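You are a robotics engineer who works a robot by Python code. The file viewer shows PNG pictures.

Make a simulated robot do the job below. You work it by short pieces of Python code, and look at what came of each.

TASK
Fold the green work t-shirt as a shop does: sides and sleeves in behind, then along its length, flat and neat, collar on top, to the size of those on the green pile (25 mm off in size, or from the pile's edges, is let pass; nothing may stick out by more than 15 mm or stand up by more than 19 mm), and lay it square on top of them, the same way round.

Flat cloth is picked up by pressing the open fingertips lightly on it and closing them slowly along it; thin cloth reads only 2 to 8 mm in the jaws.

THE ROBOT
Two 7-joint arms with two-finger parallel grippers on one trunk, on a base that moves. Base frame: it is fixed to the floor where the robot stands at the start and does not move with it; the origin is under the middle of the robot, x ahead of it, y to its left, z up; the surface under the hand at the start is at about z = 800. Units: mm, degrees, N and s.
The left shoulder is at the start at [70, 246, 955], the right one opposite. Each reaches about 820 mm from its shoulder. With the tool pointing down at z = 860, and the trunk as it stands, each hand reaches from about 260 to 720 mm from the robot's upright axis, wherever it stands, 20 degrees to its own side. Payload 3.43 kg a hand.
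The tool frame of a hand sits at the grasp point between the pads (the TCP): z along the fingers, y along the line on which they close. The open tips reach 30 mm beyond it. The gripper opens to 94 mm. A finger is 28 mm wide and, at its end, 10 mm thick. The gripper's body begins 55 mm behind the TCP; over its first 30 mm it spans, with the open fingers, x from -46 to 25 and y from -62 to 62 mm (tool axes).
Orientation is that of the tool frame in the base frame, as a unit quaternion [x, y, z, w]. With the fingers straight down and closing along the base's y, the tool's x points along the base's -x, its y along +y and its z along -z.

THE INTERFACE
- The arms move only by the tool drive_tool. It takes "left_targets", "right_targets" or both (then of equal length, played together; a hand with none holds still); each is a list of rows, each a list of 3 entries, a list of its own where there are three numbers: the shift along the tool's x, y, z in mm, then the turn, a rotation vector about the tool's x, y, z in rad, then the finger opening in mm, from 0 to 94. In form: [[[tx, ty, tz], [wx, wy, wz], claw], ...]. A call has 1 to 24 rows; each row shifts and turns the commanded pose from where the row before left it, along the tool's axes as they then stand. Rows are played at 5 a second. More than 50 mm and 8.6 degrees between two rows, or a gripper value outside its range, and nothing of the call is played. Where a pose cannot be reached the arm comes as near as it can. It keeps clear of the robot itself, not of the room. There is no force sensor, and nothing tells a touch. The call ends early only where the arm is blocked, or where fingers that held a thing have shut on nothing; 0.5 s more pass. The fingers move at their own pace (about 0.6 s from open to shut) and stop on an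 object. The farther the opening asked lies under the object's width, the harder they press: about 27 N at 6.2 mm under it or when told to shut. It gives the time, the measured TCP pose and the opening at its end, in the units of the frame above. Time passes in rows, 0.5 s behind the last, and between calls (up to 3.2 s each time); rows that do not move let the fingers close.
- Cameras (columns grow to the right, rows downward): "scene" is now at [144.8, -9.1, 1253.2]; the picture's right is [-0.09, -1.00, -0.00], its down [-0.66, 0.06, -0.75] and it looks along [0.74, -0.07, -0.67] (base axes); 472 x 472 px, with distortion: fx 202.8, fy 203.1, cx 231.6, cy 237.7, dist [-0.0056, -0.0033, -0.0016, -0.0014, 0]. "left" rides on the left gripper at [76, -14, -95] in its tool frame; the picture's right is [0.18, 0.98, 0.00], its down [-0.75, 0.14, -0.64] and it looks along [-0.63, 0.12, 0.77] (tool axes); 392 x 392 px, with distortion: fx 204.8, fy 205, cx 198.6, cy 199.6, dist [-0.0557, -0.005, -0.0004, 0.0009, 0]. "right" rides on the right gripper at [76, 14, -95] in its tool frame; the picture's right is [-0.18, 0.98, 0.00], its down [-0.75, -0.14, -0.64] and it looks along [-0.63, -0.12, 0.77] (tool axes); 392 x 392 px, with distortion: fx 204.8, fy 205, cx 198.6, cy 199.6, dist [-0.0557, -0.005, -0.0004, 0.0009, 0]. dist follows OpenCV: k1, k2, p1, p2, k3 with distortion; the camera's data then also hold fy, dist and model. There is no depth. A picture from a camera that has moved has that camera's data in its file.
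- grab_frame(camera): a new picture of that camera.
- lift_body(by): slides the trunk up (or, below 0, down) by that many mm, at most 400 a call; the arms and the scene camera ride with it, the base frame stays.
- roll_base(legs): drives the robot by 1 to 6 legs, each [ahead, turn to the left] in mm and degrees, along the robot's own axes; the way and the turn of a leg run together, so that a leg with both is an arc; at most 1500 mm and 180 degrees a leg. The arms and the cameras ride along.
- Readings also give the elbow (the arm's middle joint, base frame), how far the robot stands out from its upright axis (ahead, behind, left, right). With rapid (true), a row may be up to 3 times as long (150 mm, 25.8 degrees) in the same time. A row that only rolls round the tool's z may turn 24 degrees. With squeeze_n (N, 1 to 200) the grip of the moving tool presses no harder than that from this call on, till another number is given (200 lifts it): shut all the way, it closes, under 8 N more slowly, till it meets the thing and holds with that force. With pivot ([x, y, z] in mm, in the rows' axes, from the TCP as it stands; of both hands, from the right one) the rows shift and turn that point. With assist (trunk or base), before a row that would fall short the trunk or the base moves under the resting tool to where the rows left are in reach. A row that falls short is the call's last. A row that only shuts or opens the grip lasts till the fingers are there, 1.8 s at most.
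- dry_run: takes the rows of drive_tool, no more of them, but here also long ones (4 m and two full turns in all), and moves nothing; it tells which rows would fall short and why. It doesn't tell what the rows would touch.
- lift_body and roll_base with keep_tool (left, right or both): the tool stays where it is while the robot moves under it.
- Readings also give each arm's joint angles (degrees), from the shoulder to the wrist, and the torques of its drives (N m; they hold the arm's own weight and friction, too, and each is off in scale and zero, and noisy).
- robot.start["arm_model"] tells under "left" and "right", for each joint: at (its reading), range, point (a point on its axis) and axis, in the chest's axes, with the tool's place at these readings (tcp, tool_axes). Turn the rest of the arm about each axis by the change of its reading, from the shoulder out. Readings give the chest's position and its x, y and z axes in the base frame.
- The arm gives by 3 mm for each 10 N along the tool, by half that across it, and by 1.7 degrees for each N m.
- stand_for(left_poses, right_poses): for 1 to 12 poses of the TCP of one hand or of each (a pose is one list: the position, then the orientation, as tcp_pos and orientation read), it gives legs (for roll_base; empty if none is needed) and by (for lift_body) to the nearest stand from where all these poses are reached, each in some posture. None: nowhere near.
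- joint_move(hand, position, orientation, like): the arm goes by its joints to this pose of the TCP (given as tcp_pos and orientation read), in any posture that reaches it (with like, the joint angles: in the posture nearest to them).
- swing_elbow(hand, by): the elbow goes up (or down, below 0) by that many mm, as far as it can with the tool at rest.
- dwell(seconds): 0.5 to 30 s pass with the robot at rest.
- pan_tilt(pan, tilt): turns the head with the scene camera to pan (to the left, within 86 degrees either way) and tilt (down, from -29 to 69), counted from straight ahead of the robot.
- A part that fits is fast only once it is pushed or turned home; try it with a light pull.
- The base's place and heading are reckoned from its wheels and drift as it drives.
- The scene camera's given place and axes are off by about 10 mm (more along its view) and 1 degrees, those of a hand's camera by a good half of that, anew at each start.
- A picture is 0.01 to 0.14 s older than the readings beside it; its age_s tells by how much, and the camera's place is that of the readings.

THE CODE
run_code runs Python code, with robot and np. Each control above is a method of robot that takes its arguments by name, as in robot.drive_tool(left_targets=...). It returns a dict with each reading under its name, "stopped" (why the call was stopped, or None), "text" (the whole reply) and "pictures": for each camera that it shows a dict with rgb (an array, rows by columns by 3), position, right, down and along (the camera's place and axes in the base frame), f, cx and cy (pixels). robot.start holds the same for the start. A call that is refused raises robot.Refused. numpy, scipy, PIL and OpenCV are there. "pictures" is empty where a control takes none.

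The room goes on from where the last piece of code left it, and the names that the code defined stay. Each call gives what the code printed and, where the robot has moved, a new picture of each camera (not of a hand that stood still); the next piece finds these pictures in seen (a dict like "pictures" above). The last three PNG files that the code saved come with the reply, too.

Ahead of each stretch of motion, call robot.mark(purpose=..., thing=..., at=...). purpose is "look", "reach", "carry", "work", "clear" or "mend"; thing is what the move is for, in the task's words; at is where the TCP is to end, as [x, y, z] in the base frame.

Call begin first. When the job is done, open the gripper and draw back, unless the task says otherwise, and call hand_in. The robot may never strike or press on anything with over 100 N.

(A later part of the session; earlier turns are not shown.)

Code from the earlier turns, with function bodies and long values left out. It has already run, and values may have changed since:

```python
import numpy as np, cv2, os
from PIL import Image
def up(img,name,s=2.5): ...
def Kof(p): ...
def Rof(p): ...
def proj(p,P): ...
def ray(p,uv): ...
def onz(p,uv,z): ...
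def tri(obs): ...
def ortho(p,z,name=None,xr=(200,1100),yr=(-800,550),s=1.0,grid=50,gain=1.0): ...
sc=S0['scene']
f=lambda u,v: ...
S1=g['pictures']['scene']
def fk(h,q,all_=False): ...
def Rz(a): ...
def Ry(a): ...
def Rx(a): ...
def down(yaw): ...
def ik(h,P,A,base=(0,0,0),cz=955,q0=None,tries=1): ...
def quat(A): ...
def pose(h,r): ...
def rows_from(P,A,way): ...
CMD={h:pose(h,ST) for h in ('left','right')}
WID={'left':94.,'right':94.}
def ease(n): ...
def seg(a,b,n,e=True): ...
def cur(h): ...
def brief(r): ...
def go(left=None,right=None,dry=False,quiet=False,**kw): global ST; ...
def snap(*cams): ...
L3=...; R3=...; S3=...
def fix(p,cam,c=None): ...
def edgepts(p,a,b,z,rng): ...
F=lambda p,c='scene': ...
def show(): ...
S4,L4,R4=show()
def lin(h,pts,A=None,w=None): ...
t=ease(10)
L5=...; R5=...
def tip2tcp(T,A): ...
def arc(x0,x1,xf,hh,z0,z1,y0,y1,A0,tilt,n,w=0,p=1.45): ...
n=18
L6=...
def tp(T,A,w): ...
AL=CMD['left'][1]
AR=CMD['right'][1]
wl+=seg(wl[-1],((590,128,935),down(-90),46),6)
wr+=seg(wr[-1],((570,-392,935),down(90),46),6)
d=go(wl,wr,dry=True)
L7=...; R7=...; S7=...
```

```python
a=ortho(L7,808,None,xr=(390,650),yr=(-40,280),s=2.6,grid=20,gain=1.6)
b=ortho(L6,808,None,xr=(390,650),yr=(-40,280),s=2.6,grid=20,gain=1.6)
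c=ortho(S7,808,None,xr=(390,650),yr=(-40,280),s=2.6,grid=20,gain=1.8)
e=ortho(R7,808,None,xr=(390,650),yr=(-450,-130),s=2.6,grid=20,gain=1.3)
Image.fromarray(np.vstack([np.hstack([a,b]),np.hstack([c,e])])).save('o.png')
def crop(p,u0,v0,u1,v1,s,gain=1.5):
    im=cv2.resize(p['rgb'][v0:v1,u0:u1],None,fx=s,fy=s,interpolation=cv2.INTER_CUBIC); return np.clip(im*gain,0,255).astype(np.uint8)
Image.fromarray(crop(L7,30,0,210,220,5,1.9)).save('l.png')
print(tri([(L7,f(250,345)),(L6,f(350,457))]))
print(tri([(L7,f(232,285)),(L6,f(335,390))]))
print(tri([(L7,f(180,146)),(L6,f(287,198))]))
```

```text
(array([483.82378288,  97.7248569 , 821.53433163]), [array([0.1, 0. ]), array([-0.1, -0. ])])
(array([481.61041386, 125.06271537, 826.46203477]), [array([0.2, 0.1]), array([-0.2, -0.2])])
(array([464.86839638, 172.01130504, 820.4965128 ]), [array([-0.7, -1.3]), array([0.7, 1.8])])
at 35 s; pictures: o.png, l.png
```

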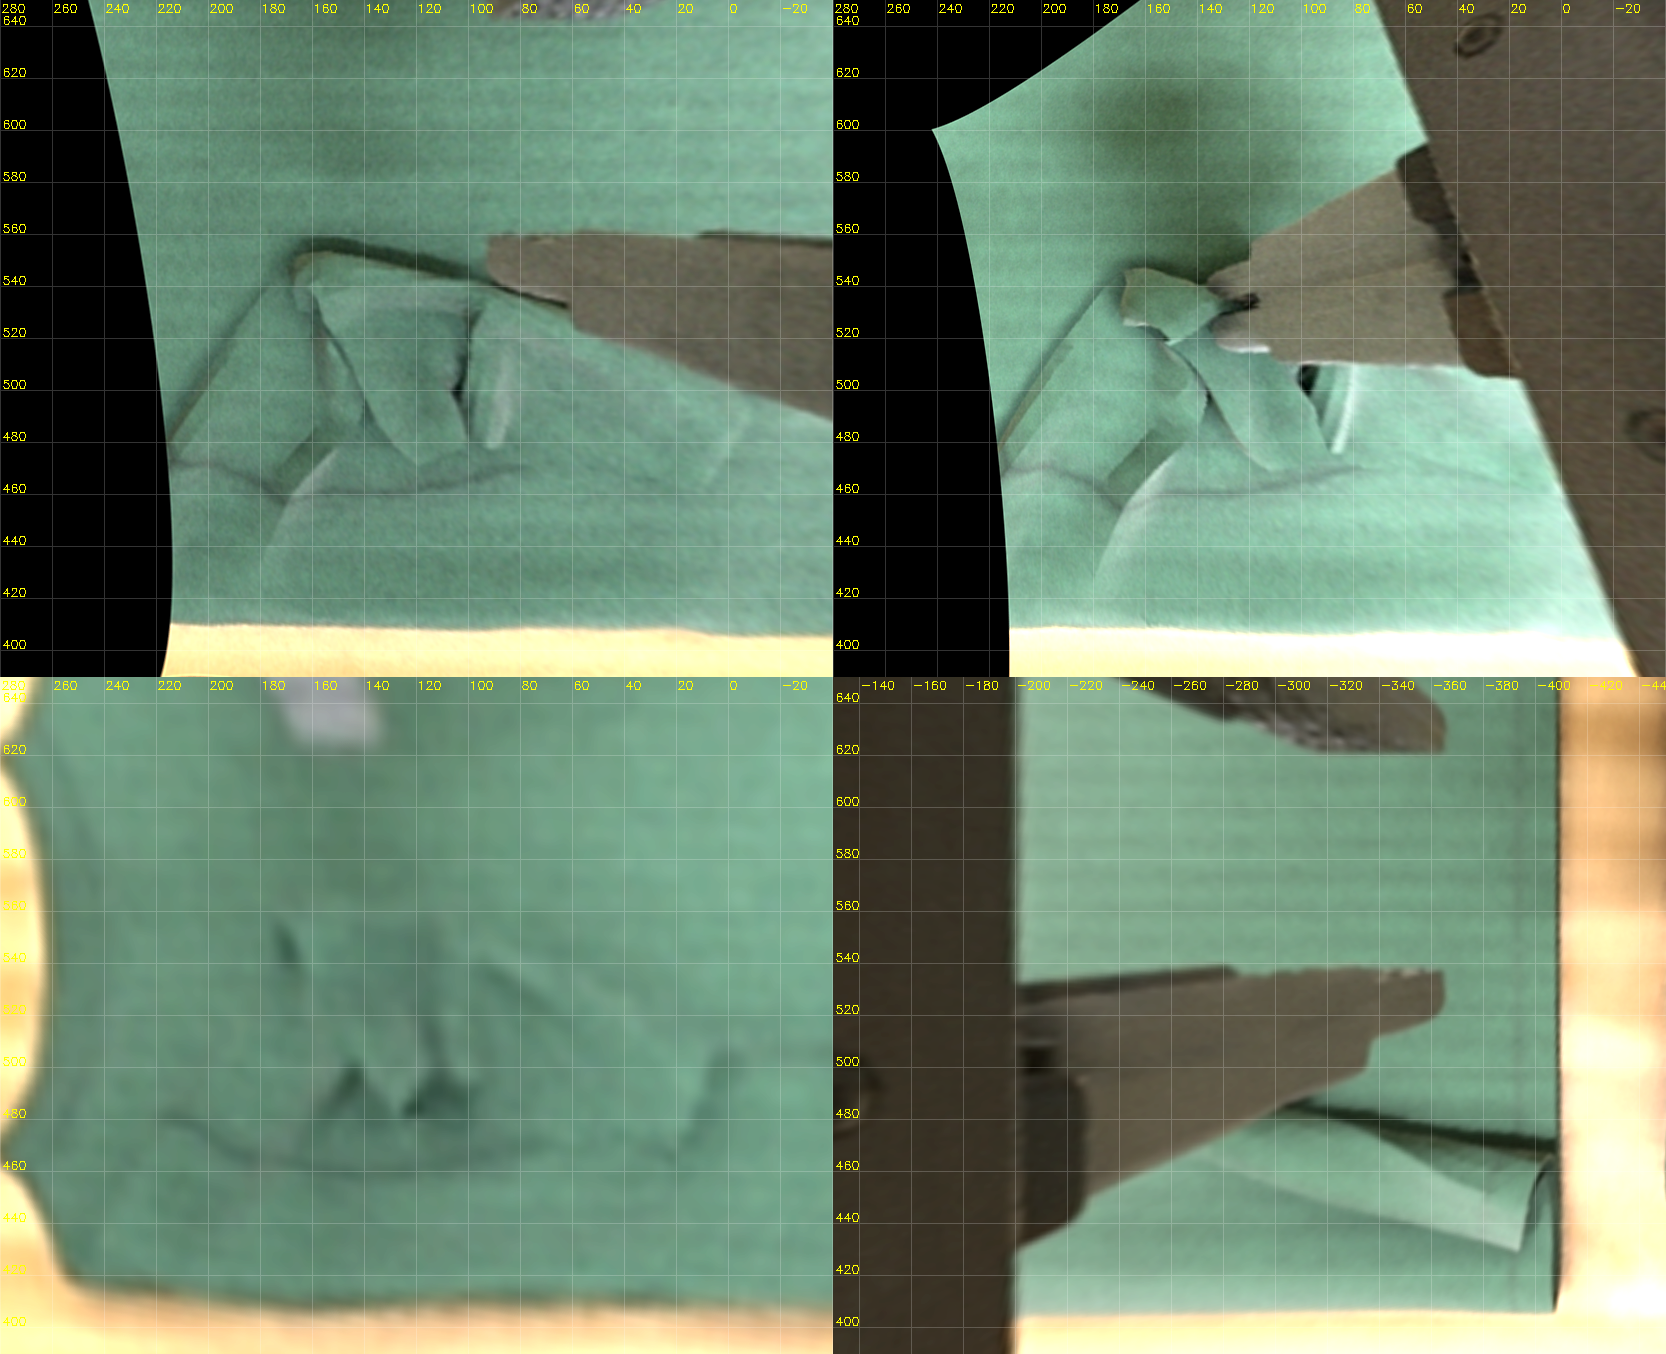

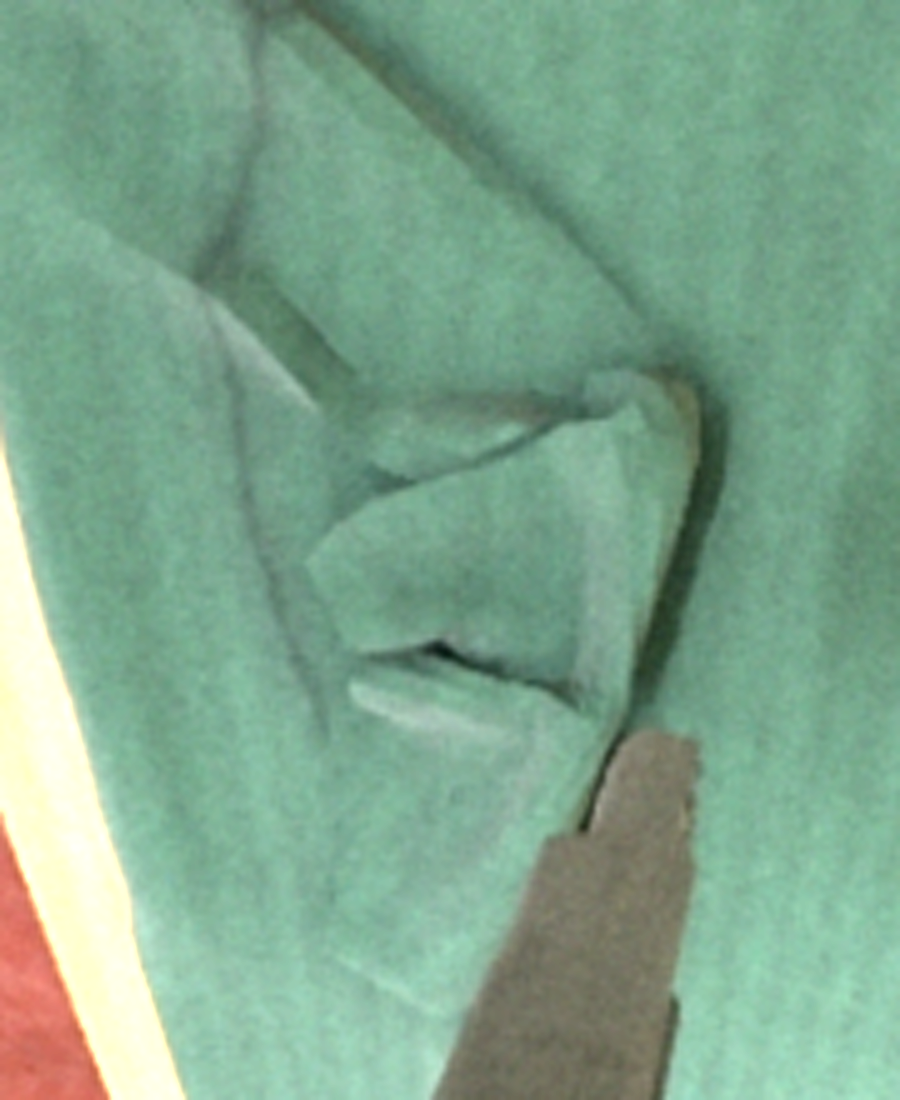

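```python
L3f=F(L3,'left');R3f=F(R3,'right');S3f=F(S3);scf=F(sc);S1f=F(S1)
print('top outer FL',tri([(L3f,f(392,150)),(L4,f(376,158)),(L5,f(486,178)),(scf,f(503,1063))]))
print('top outer FR',tri([(L3f,f(386,300)),(L4,f(370,318)),(scf,f(637,1048)),(R5,f(594,350))]))
print('side R front',tri([(R5,f(692,240)),(L5,f(357,398)),(L4,f(270,389))]))
print('side L front',tri([(L5,f(380,15)),(L4,f(258,3))]))
print('mid leg foot',tri([(scf,f(666,949)),(S1f,f(554,930)),(S3f,f(633,799))]), onz(scf,[f(666,949)],0),onz(S3f,[f(633,799)],0))
print('left leg foot',onz(scf,[f(387,991)],0),onz(S3f,[f(433,845)],0))
a=ortho(L5,230,None,xr=(-100,450),yr=(-350,400),s=1,gain=1.5);b=ortho(R5,230,None,xr=(-100,450),yr=(-350,400),s=1,gain=1.5)
c=ortho(R5,60,None,xr=(-100,450),yr=(-350,400),s=1,gain=1.5);e=ortho(scf,0,None,xr=(50,600),yr=(-350,400),s=1,gain=2)
Image.fromarray(np.vstack([np.hstack([a,b]),np.hstack([c,e])])).save('o.png')
```

```text
top outer FL (array([251.7854005 , 106.53243744, 175.83140228]), [array([-0.3,  0.5]), array([-0.2, -0.5]), array([ 0.5, -0.4]), array([ 0.3, -0.1])])
top outer FR (array([ 251.7087594 , -104.07253474,  175.77882279]), [array([-1.1, -0.1]), array([-0.2, -0.1]), array([-0.3, -0.7]), array([-0.8, -0.2])])
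side R front (array([  98.1414595 , -244.67871135,  186.25914306]), [array([ 2.4, -0.3]), array([1.4, 0.1]), array([ 0.5, -0.1])])
side L front (array([ 96.42729957, 248.94161326, 136.36298827]), [array([-0. ,  1.6]), array([-0.1, -1.6])])
mid leg foot (array([ 420.42373418, -209.54039316,  -17.92358593]), [array([-0.1, -0.2]), array([ 0.3, -0.3]), array([-0.2,  0.2])]) [[ 415.59618301 -207.11089097    0.        ]] [[ 418.1614927  -208.77037891    0.        ]]
left leg foot [[397.70231603 358.61652978   0.        ]] [[397.78113494 355.32020917   0.        ]]
at 35 s; pictures: o.png
```

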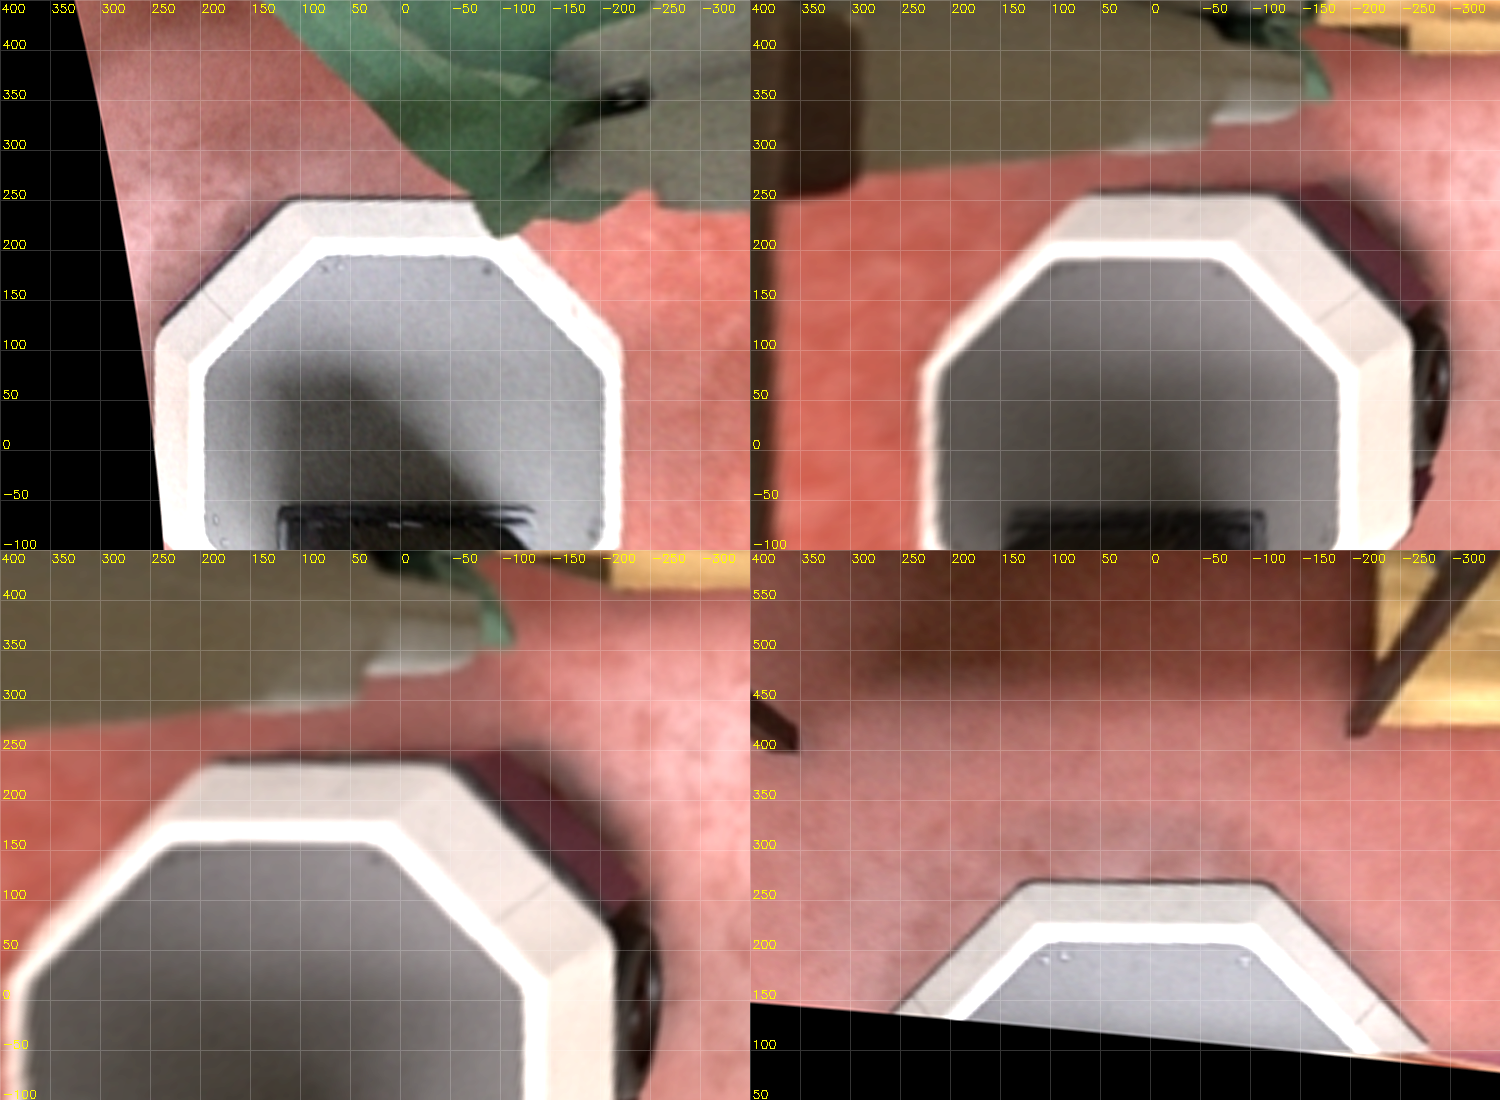

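```python
robot.mark(purpose="mend",thing="turned-back sleeve tip and hem corner of the green work t-shirt",at=[440,122,850])
r=robot.lift_body(by=-140,keep_tool="both"); ST=r; brief(r)
def low_tip(T,A,w,side):
    # TCP pose such that the pad's tip of the finger on the given side (vector in base frame) is at T
    ny=A[:,1]*np.sign(A[:,1]@np.array(side,float))
    return (np.array(T,float)-ny*w/2-30*A[:,2],A,w)
AL=Ry(-50)@down(-90)
pl=low_tip((452,122,822),AL,34,(-1,0,0))
AR=Ry(-20)@down(90)
pr=low_tip((424,-388,822),AR,0,(-1,0,0))
def via(a,b,lift,n):
    w=seg(a,b,n); t=ease(n)
    return [(p+np.array([0,0,lift*np.sin(np.pi*s)]),A,o) for (p,A,o),s in zip(w,t)]
wl=via(cur('left'),pl,25,11); wr=via(cur('right'),pr,25,11)
d=go(wl,wr,dry=True)
if 'short' not in d['text']:
    r=go(wl,wr)
    S8,L8,R8=show()
```

```text
t 37.6 stopped None base [1.8, -2.1, -0.3] chest [0.2, -0.1, 1111.6]
left [589.4 128.  936.2] err [-0.6  0.   1.2] [-0.2  0.  -0.1] w 45.8 q [121.7, 14.5, 41.1, 74.8, -23.8, -78.0, -31.3] tq [17.4, -0.42, 5.49, -5.5, -0.08, -0.02, -0.02] el [324.0, 300.0, 1242.0]
right [ 570.  -392.6  935.8] err [ 0.  -0.6  0.8] [0.1 0.2 0.2] w 44.2 q [105.1, 57.5, 70.6, 78.5, -48.4, -103.0, -38.6] tq [17.22, -2.99, 6.79, -2.5, 0.03, -0.12, 0.24] el [246.0, -475.0, 1149.0]
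DRY: every row is in reach
t 40.5 stopped None base [1.8, -2.1, -0.3] chest [0.2, -0.1, 1109.9]
left [439.8 121.9 854.7] err [-0.1 -0.1  0.4] [ 0. -0. -0.] w 33.8 q [133.3, 2.2, 26.9, 136.6, -129.7, -68.5, 85.4] tq [10.7, 1.31, 1.95, -2.01, -0.28, -0.57, -0.09] el [299.0, 244.0, 1290.0]
right [ 413.3 -388.   850.4] err [-0.4  0.   0.2] [-0.2  0.  -0.1] w 0.0 q [103.2, 99.0, 62.3, 129.5, -91.7, -75.0, -33.2] tq [7.51, -1.87, 6.68, 0.36, -0.12, -0.09, 0.2] el [54.0, -536.0, 1092.0]
at 41 s; pictures: scene, right, left, s.png, l.png, r.png
```

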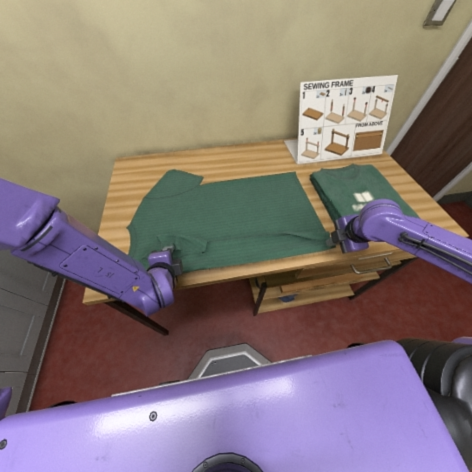

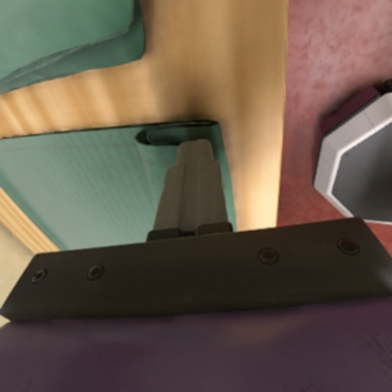

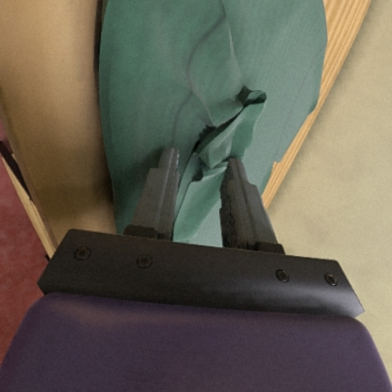

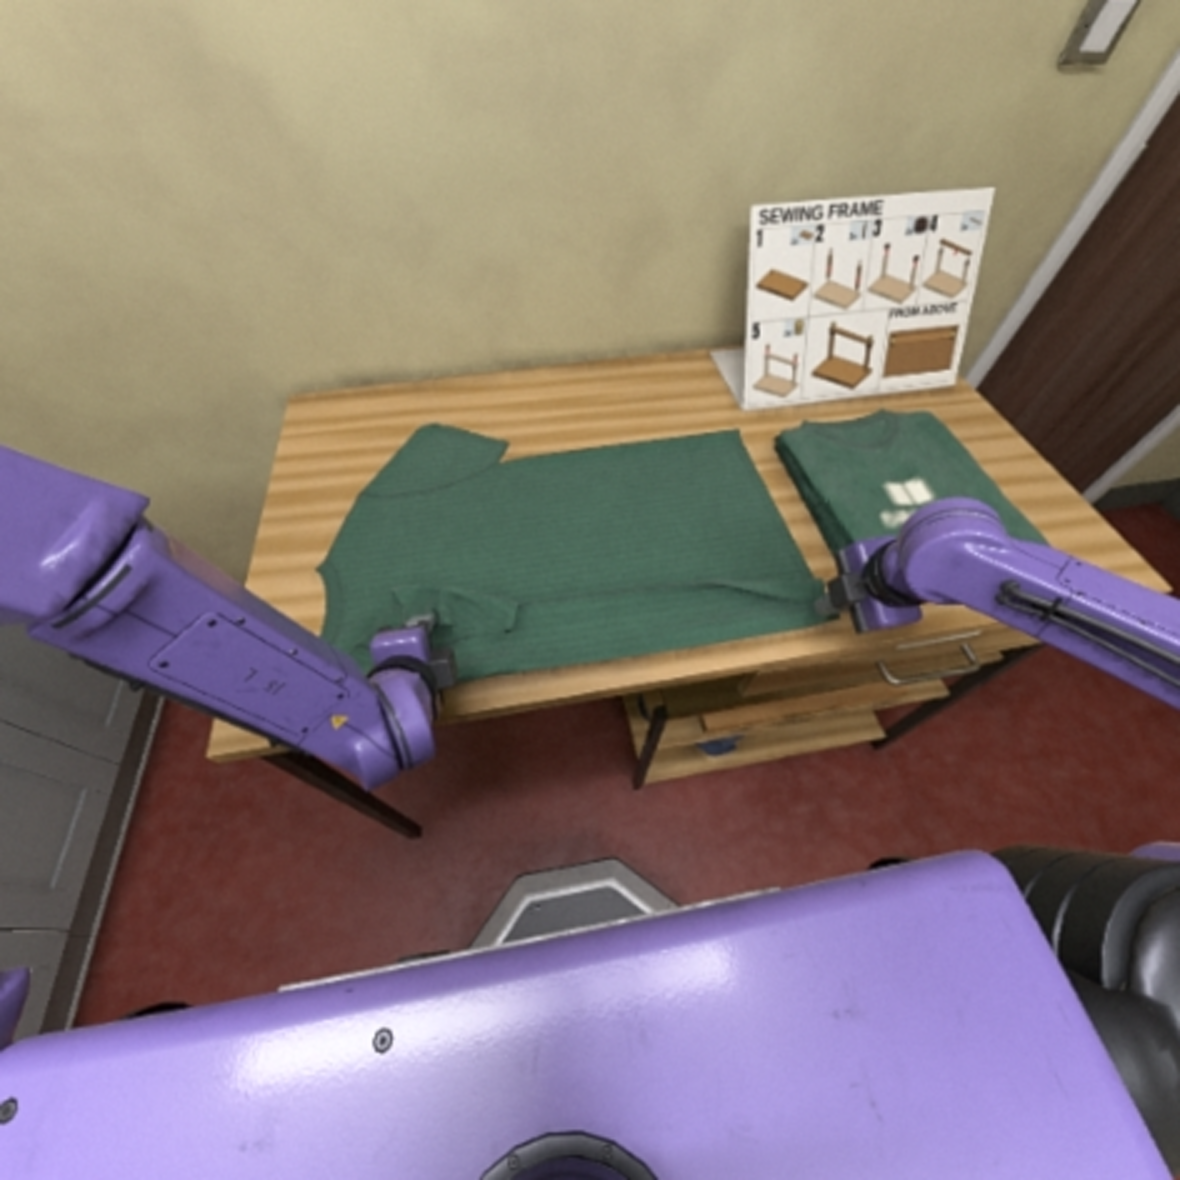

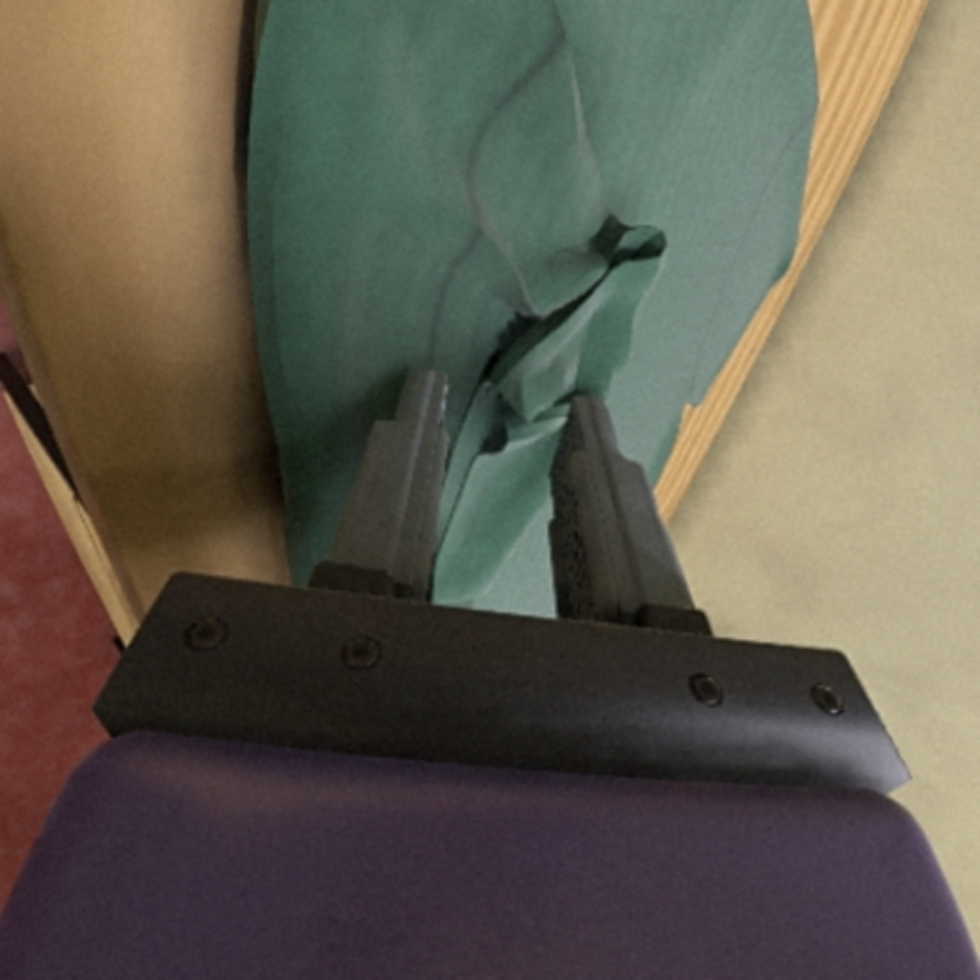

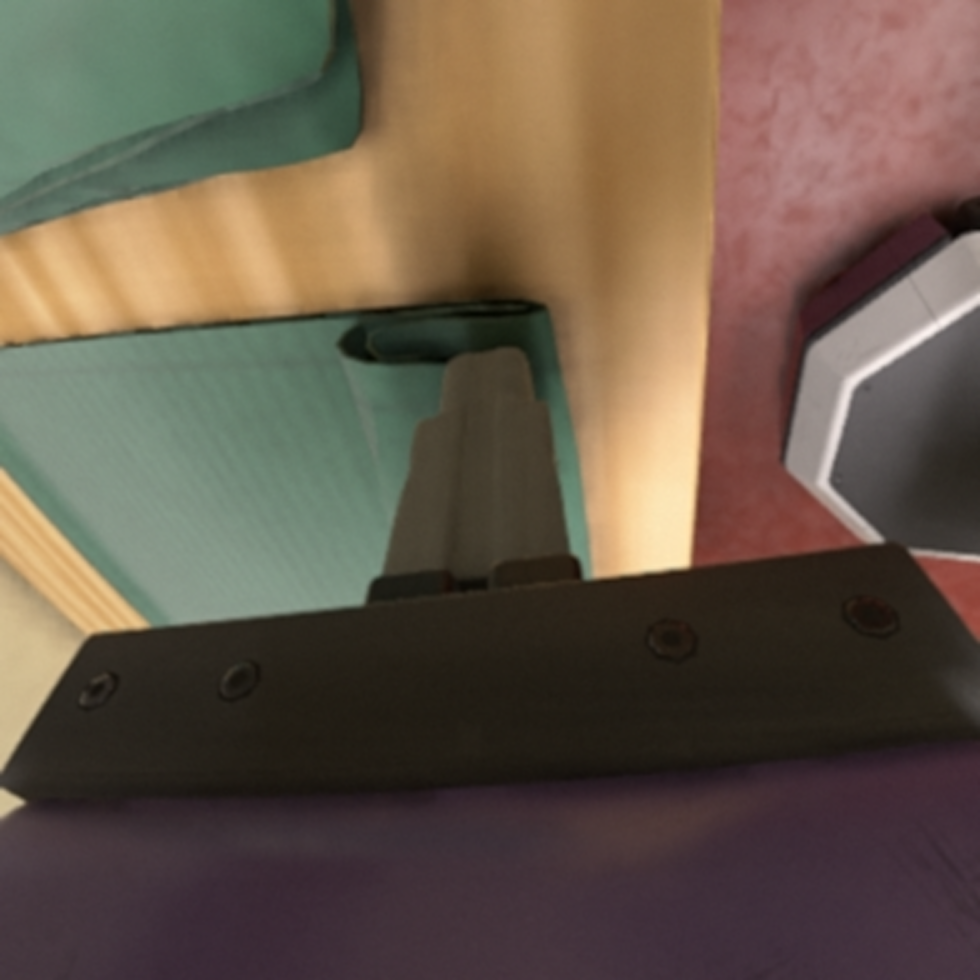

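```python
print(tri([(L7,f(232,285)),(L8,f(495,383))]))
print(tri([(L7,f(258,326)),(L8,f(485,384))]))
print(tri([(L7,f(296,322)),(L8,f(530,420))]))
print(tri([(L7,f(250,345)),(L8,f(480,455))]))
print(tri([(L7,f(410,188)),(L8,f(664,240))]))
print('seam',tri([(L7,f(178,148)),(L8,f(480,228))]))
print('hem apex',tri([(R7,f(755,210)),(R8,f(341,345))]))
print('hem corner', [onz(R7,[f(838,227)],z).round() for z in (812,818,824)])
Image.fromarray(crop(L8,150,60,290,240,6,1.7)).save('l.png')
Image.fromarray(crop(R8,110,100,250,200,7,2.2)).save('r.png')
Image.fromarray(crop(R7,270,60,380,170,8,1.5)).save('o.png')
```

```text
(array([478.64541339, 123.35120826, 819.46420908]), [array([ 0.3, -0.9]), array([0. , 1.2])])
(array([486.85498185, 110.06280359, 811.703937  ]), [array([ 1.8, -6.2]), array([0.7, 8. ])])
(array([502.51590792, 107.04288221, 820.25939421]), [array([-1.4,  3.3]), array([-0.1, -4.2])])
(array([481.21980593,  94.33306468, 816.81145011]), [array([-0.3,  0.8]), array([-0.1, -1. ])])
(array([549.14957578, 169.01811593, 829.09591594]), [array([-0.5,  2.6]), array([ 0.6, -2.5])])
seam (array([462.68271918, 170.16891211, 816.83058269]), [array([ 0. , -0.6]), array([-0.1,  0.9])])
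hem apex (array([ 468.21586314, -406.40812514,  819.13333702]), [array([0.2, 1.3]), array([-0.4, -1.6])])
hem corner [array([[ 432., -395.,  812.]]), array([[ 435., -397.,  818.]]), array([[ 439., -398.,  824.]])]
at 41 s; pictures: l.png, r.png, o.png
```

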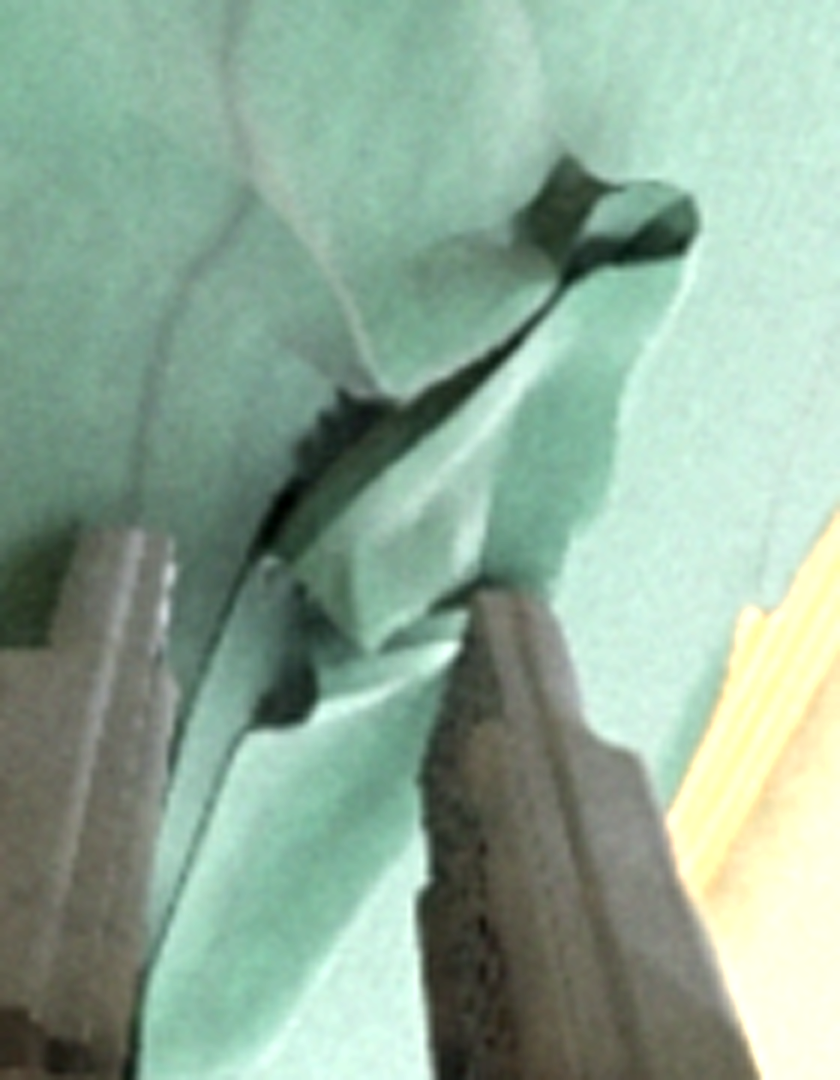

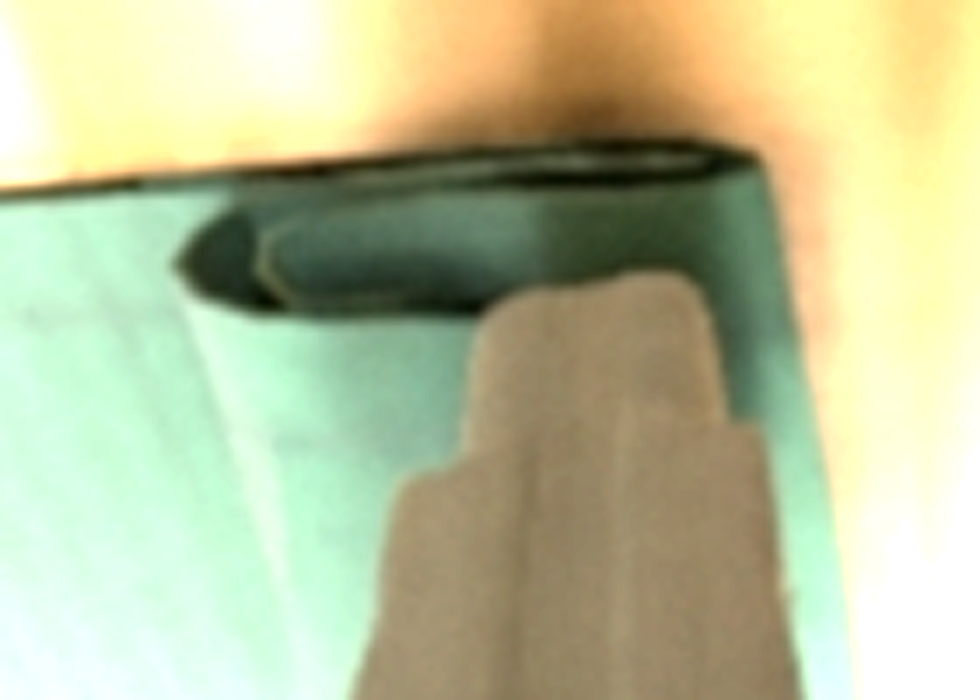

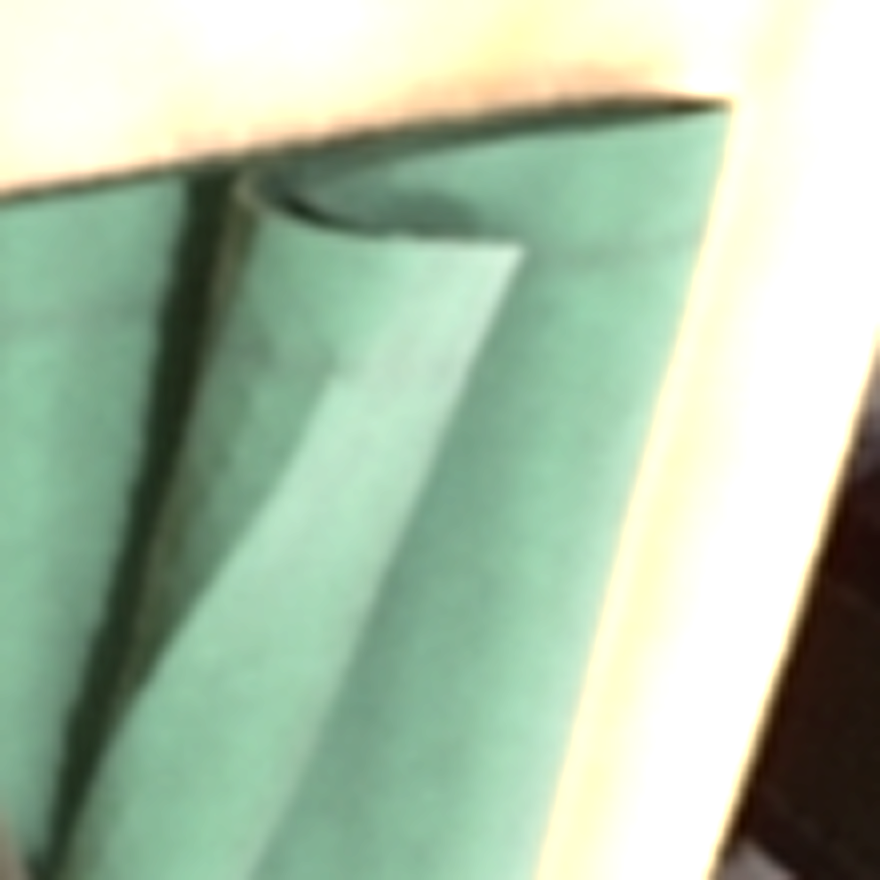

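```python
robot.mark(purpose="mend",thing="turned-back sleeve tip and hem corner of the green work t-shirt",at=[482,122,846])
wl=[low_tip((x,122,z),AL,34,(-1,0,0)) for x,z in ((460,817.5),(468,815),(477,814.5),(486,814.5),(493,814.5))]
P=wl[-1][0]; wl+=[(P,AL,22),(P,AL,0),(P,AL,0),(P,AL,0),(P,AL,0),(P,AL,0),(P,AL,0)]
wr=[low_tip((x,-388,z),AR,0,(-1,0,0)) for x,z in ((420,817),(420,813),(428,812),(440,812),(452,812),(464,812),(476,812),(488,811.5),(500,811),(512,811),(524,812),(534,822))]
d=go(wl,wr,dry=True)
if 'short' not in d['text']:
    r=go(wl,wr)
    S9,L9,R9=show()
```

```text
DRY: every row is in reach
t 43.4 stopped None base [1.8, -2.1, -0.3] chest [0.2, -0.1, 1109.9]
left [480.7 122.1 847.3] err [-0.2  0.1  0.5] [0.1 0.1 0. ] w 2.5 q [131.1, 2.5, 24.7, 129.0, -132.6, -62.1, 80.6] tq [11.43, 1.89, 2.34, -2.36, -0.4, -0.57, 0.02] el [306.0, 246.0, 1280.0]
right [ 523.4 -388.1  850.3] err [-0.3 -0.1  0.1] [-0.1  0.2 -0.1] w 0.0 q [104.3, 76.3, 60.9, 106.8, -84.3, -67.8, -36.8] tq [12.6, -2.89, 7.54, -0.95, -0.17, -0.01, 0.28] el [164.0, -522.0, 1119.0]
at 44 s; pictures: scene, right, left, s.png, l.png, r.png
```

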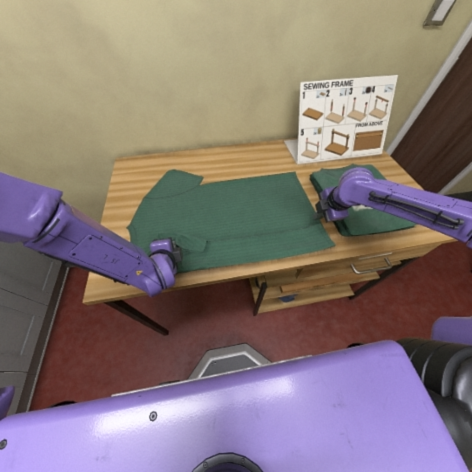

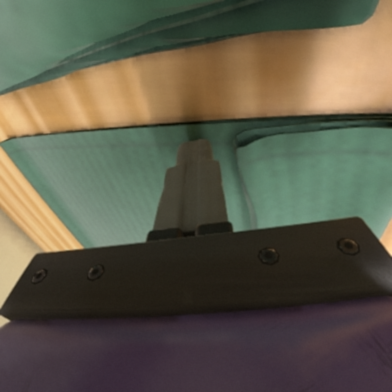

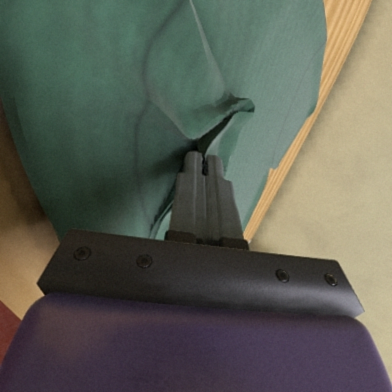

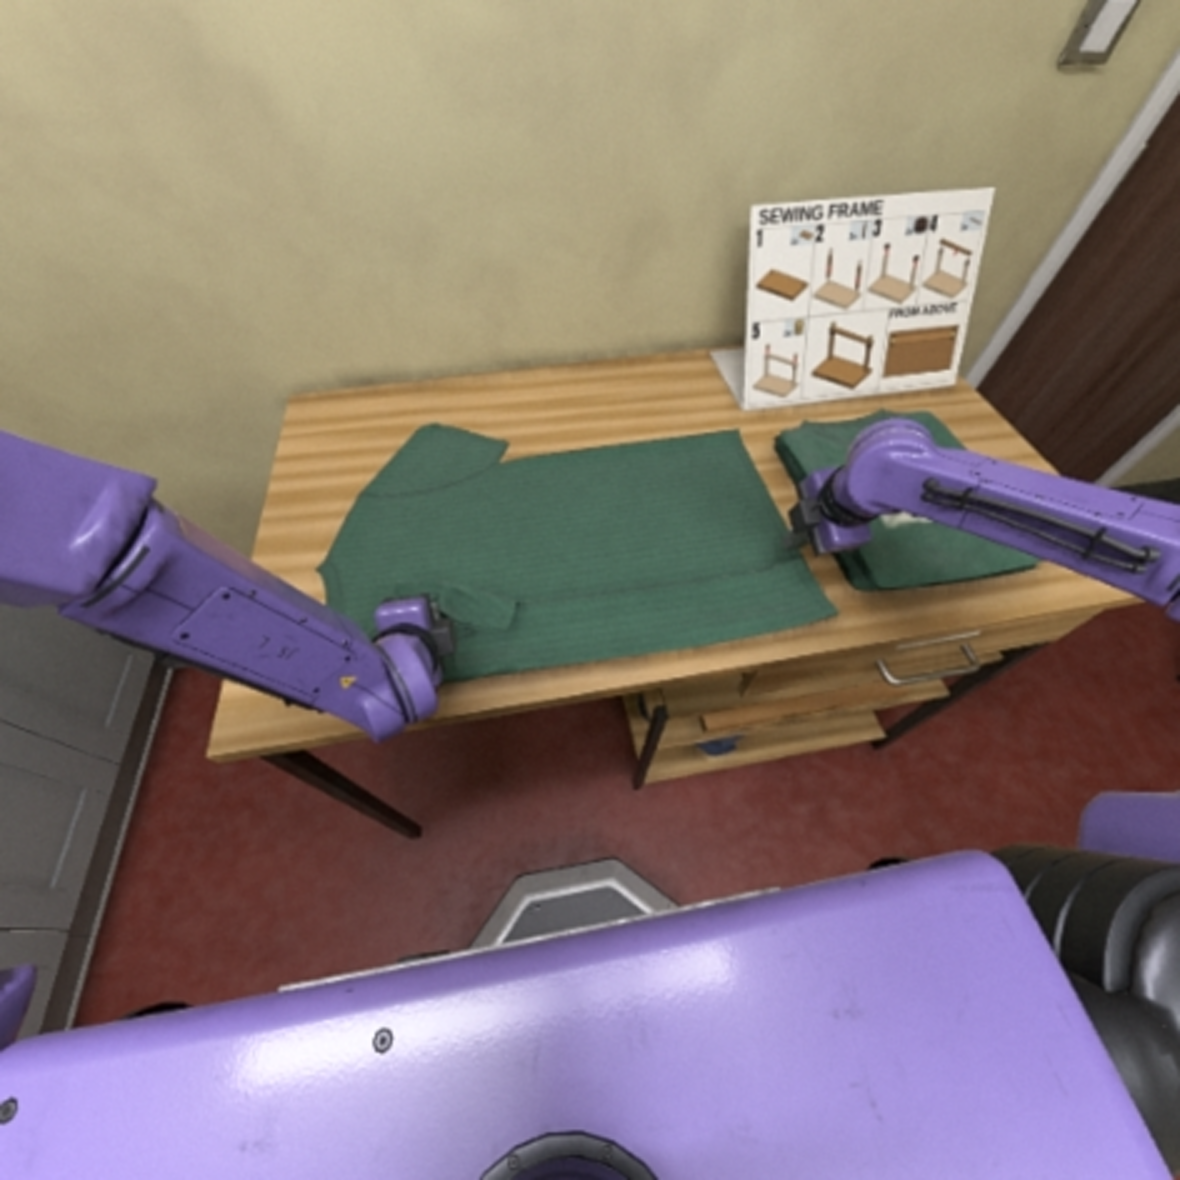

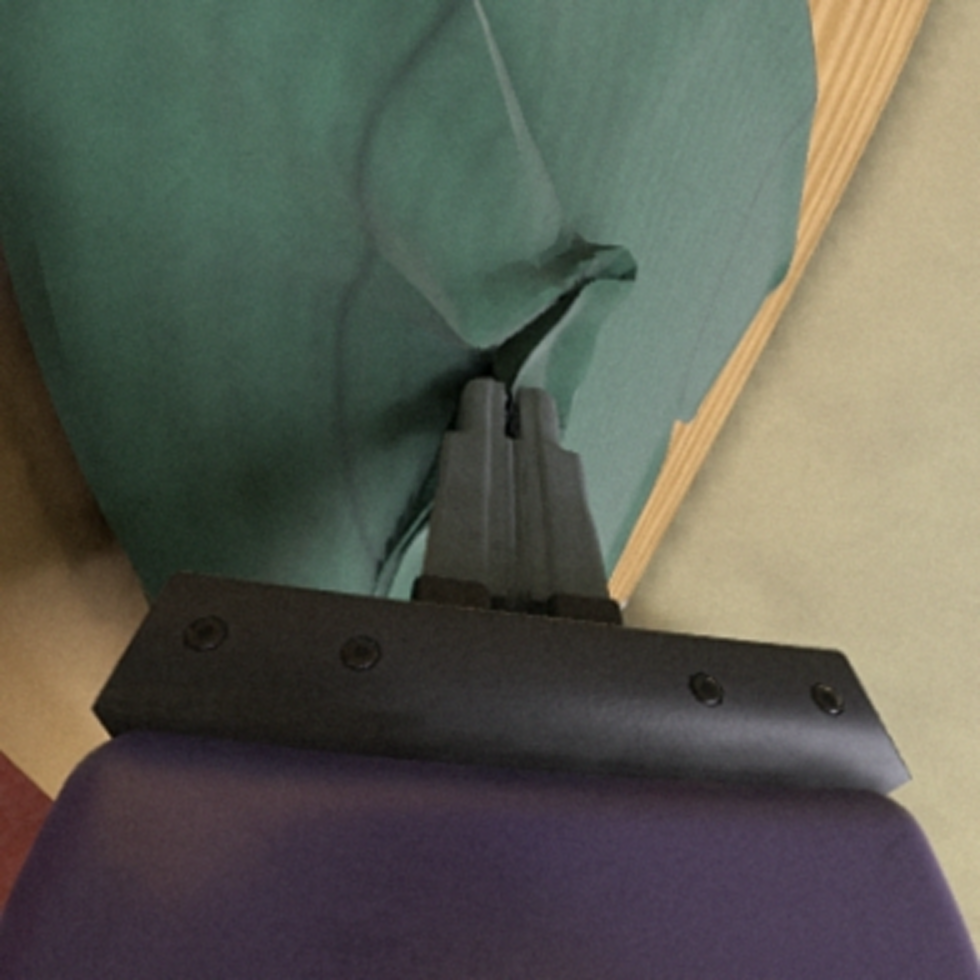

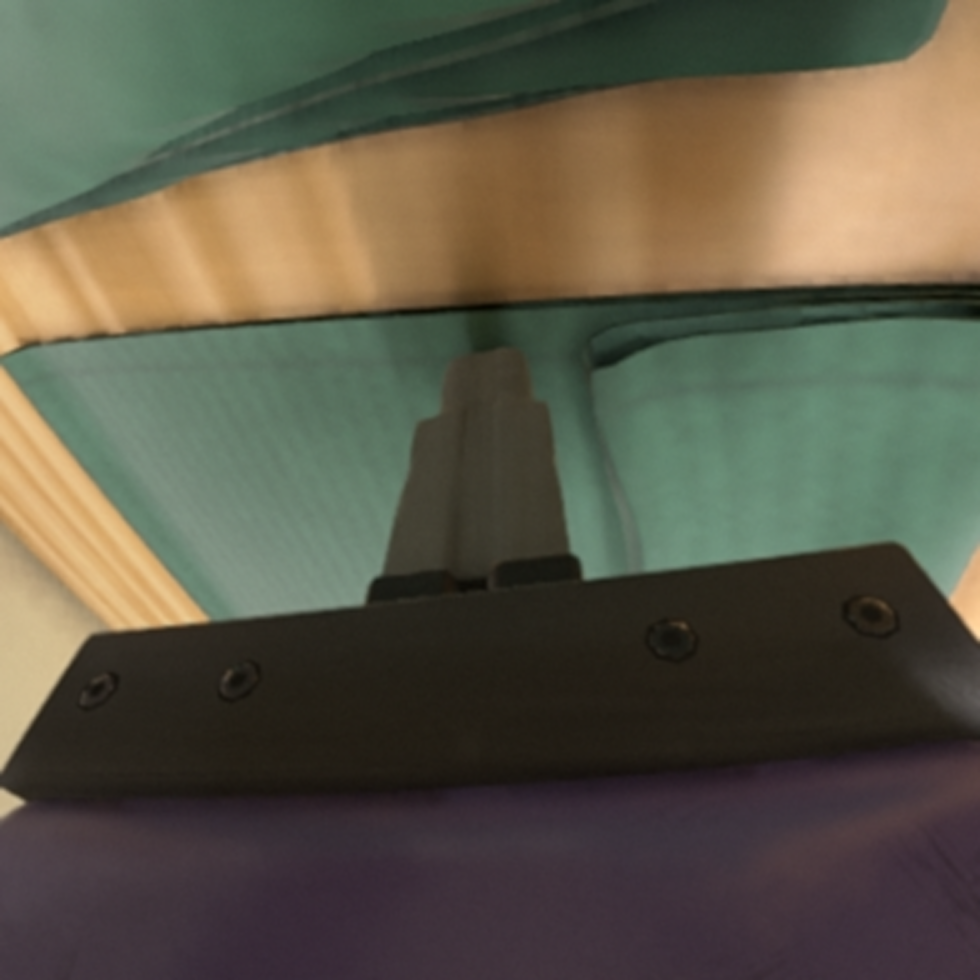

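```python
robot.mark(purpose="mend",thing="near sleeve of the green work t-shirt",at=[631,119,847])
n=11
wl=arc(504,626,552,882,828,818,122,119,AL,60,n)
wr=seg(cur('right'),((585,-390,935),down(90),34),n)
d=go(wl,wr,dry=True)
if 'short' not in d['text']:
    r=go(wl,wr)
    S10,L10,R10=show()
    ortho(S10,805,'o.png',xr=(300,1000),yr=(-550,400),s=1.4,gain=1.3);
```

```text
DRY: every row is in reach
t 46.5 stopped None base [1.8, -2.1, -0.3] chest [-0.1, -0.4, 1110.0]
left [630.3 118.4 848.3] err [-0.9 -0.6  0.8] [-0.2 -0.2 -0.1] w 2.5 q [98.0, 0.9, 41.1, 37.0, -11.1, -94.8, -38.6] tq [19.25, -1.02, 2.63, -5.27, -0.21, 0.09, -0.11] el [360.0, 231.0, 1128.0]
right [ 584.2 -390.5  935.6] err [-0.8 -0.5  0.6] [ 0.1 -0.1 -0.2] w 32.2 q [107.6, 53.7, 65.9, 74.3, -46.4, -100.4, -41.2] tq [17.18, -3.44, 6.88, -2.93, 0.03, -0.19, 0.22] el [258.0, -464.0, 1157.0]
at 47 s; pictures: scene, right, left, l.png, r.png, o.png
```

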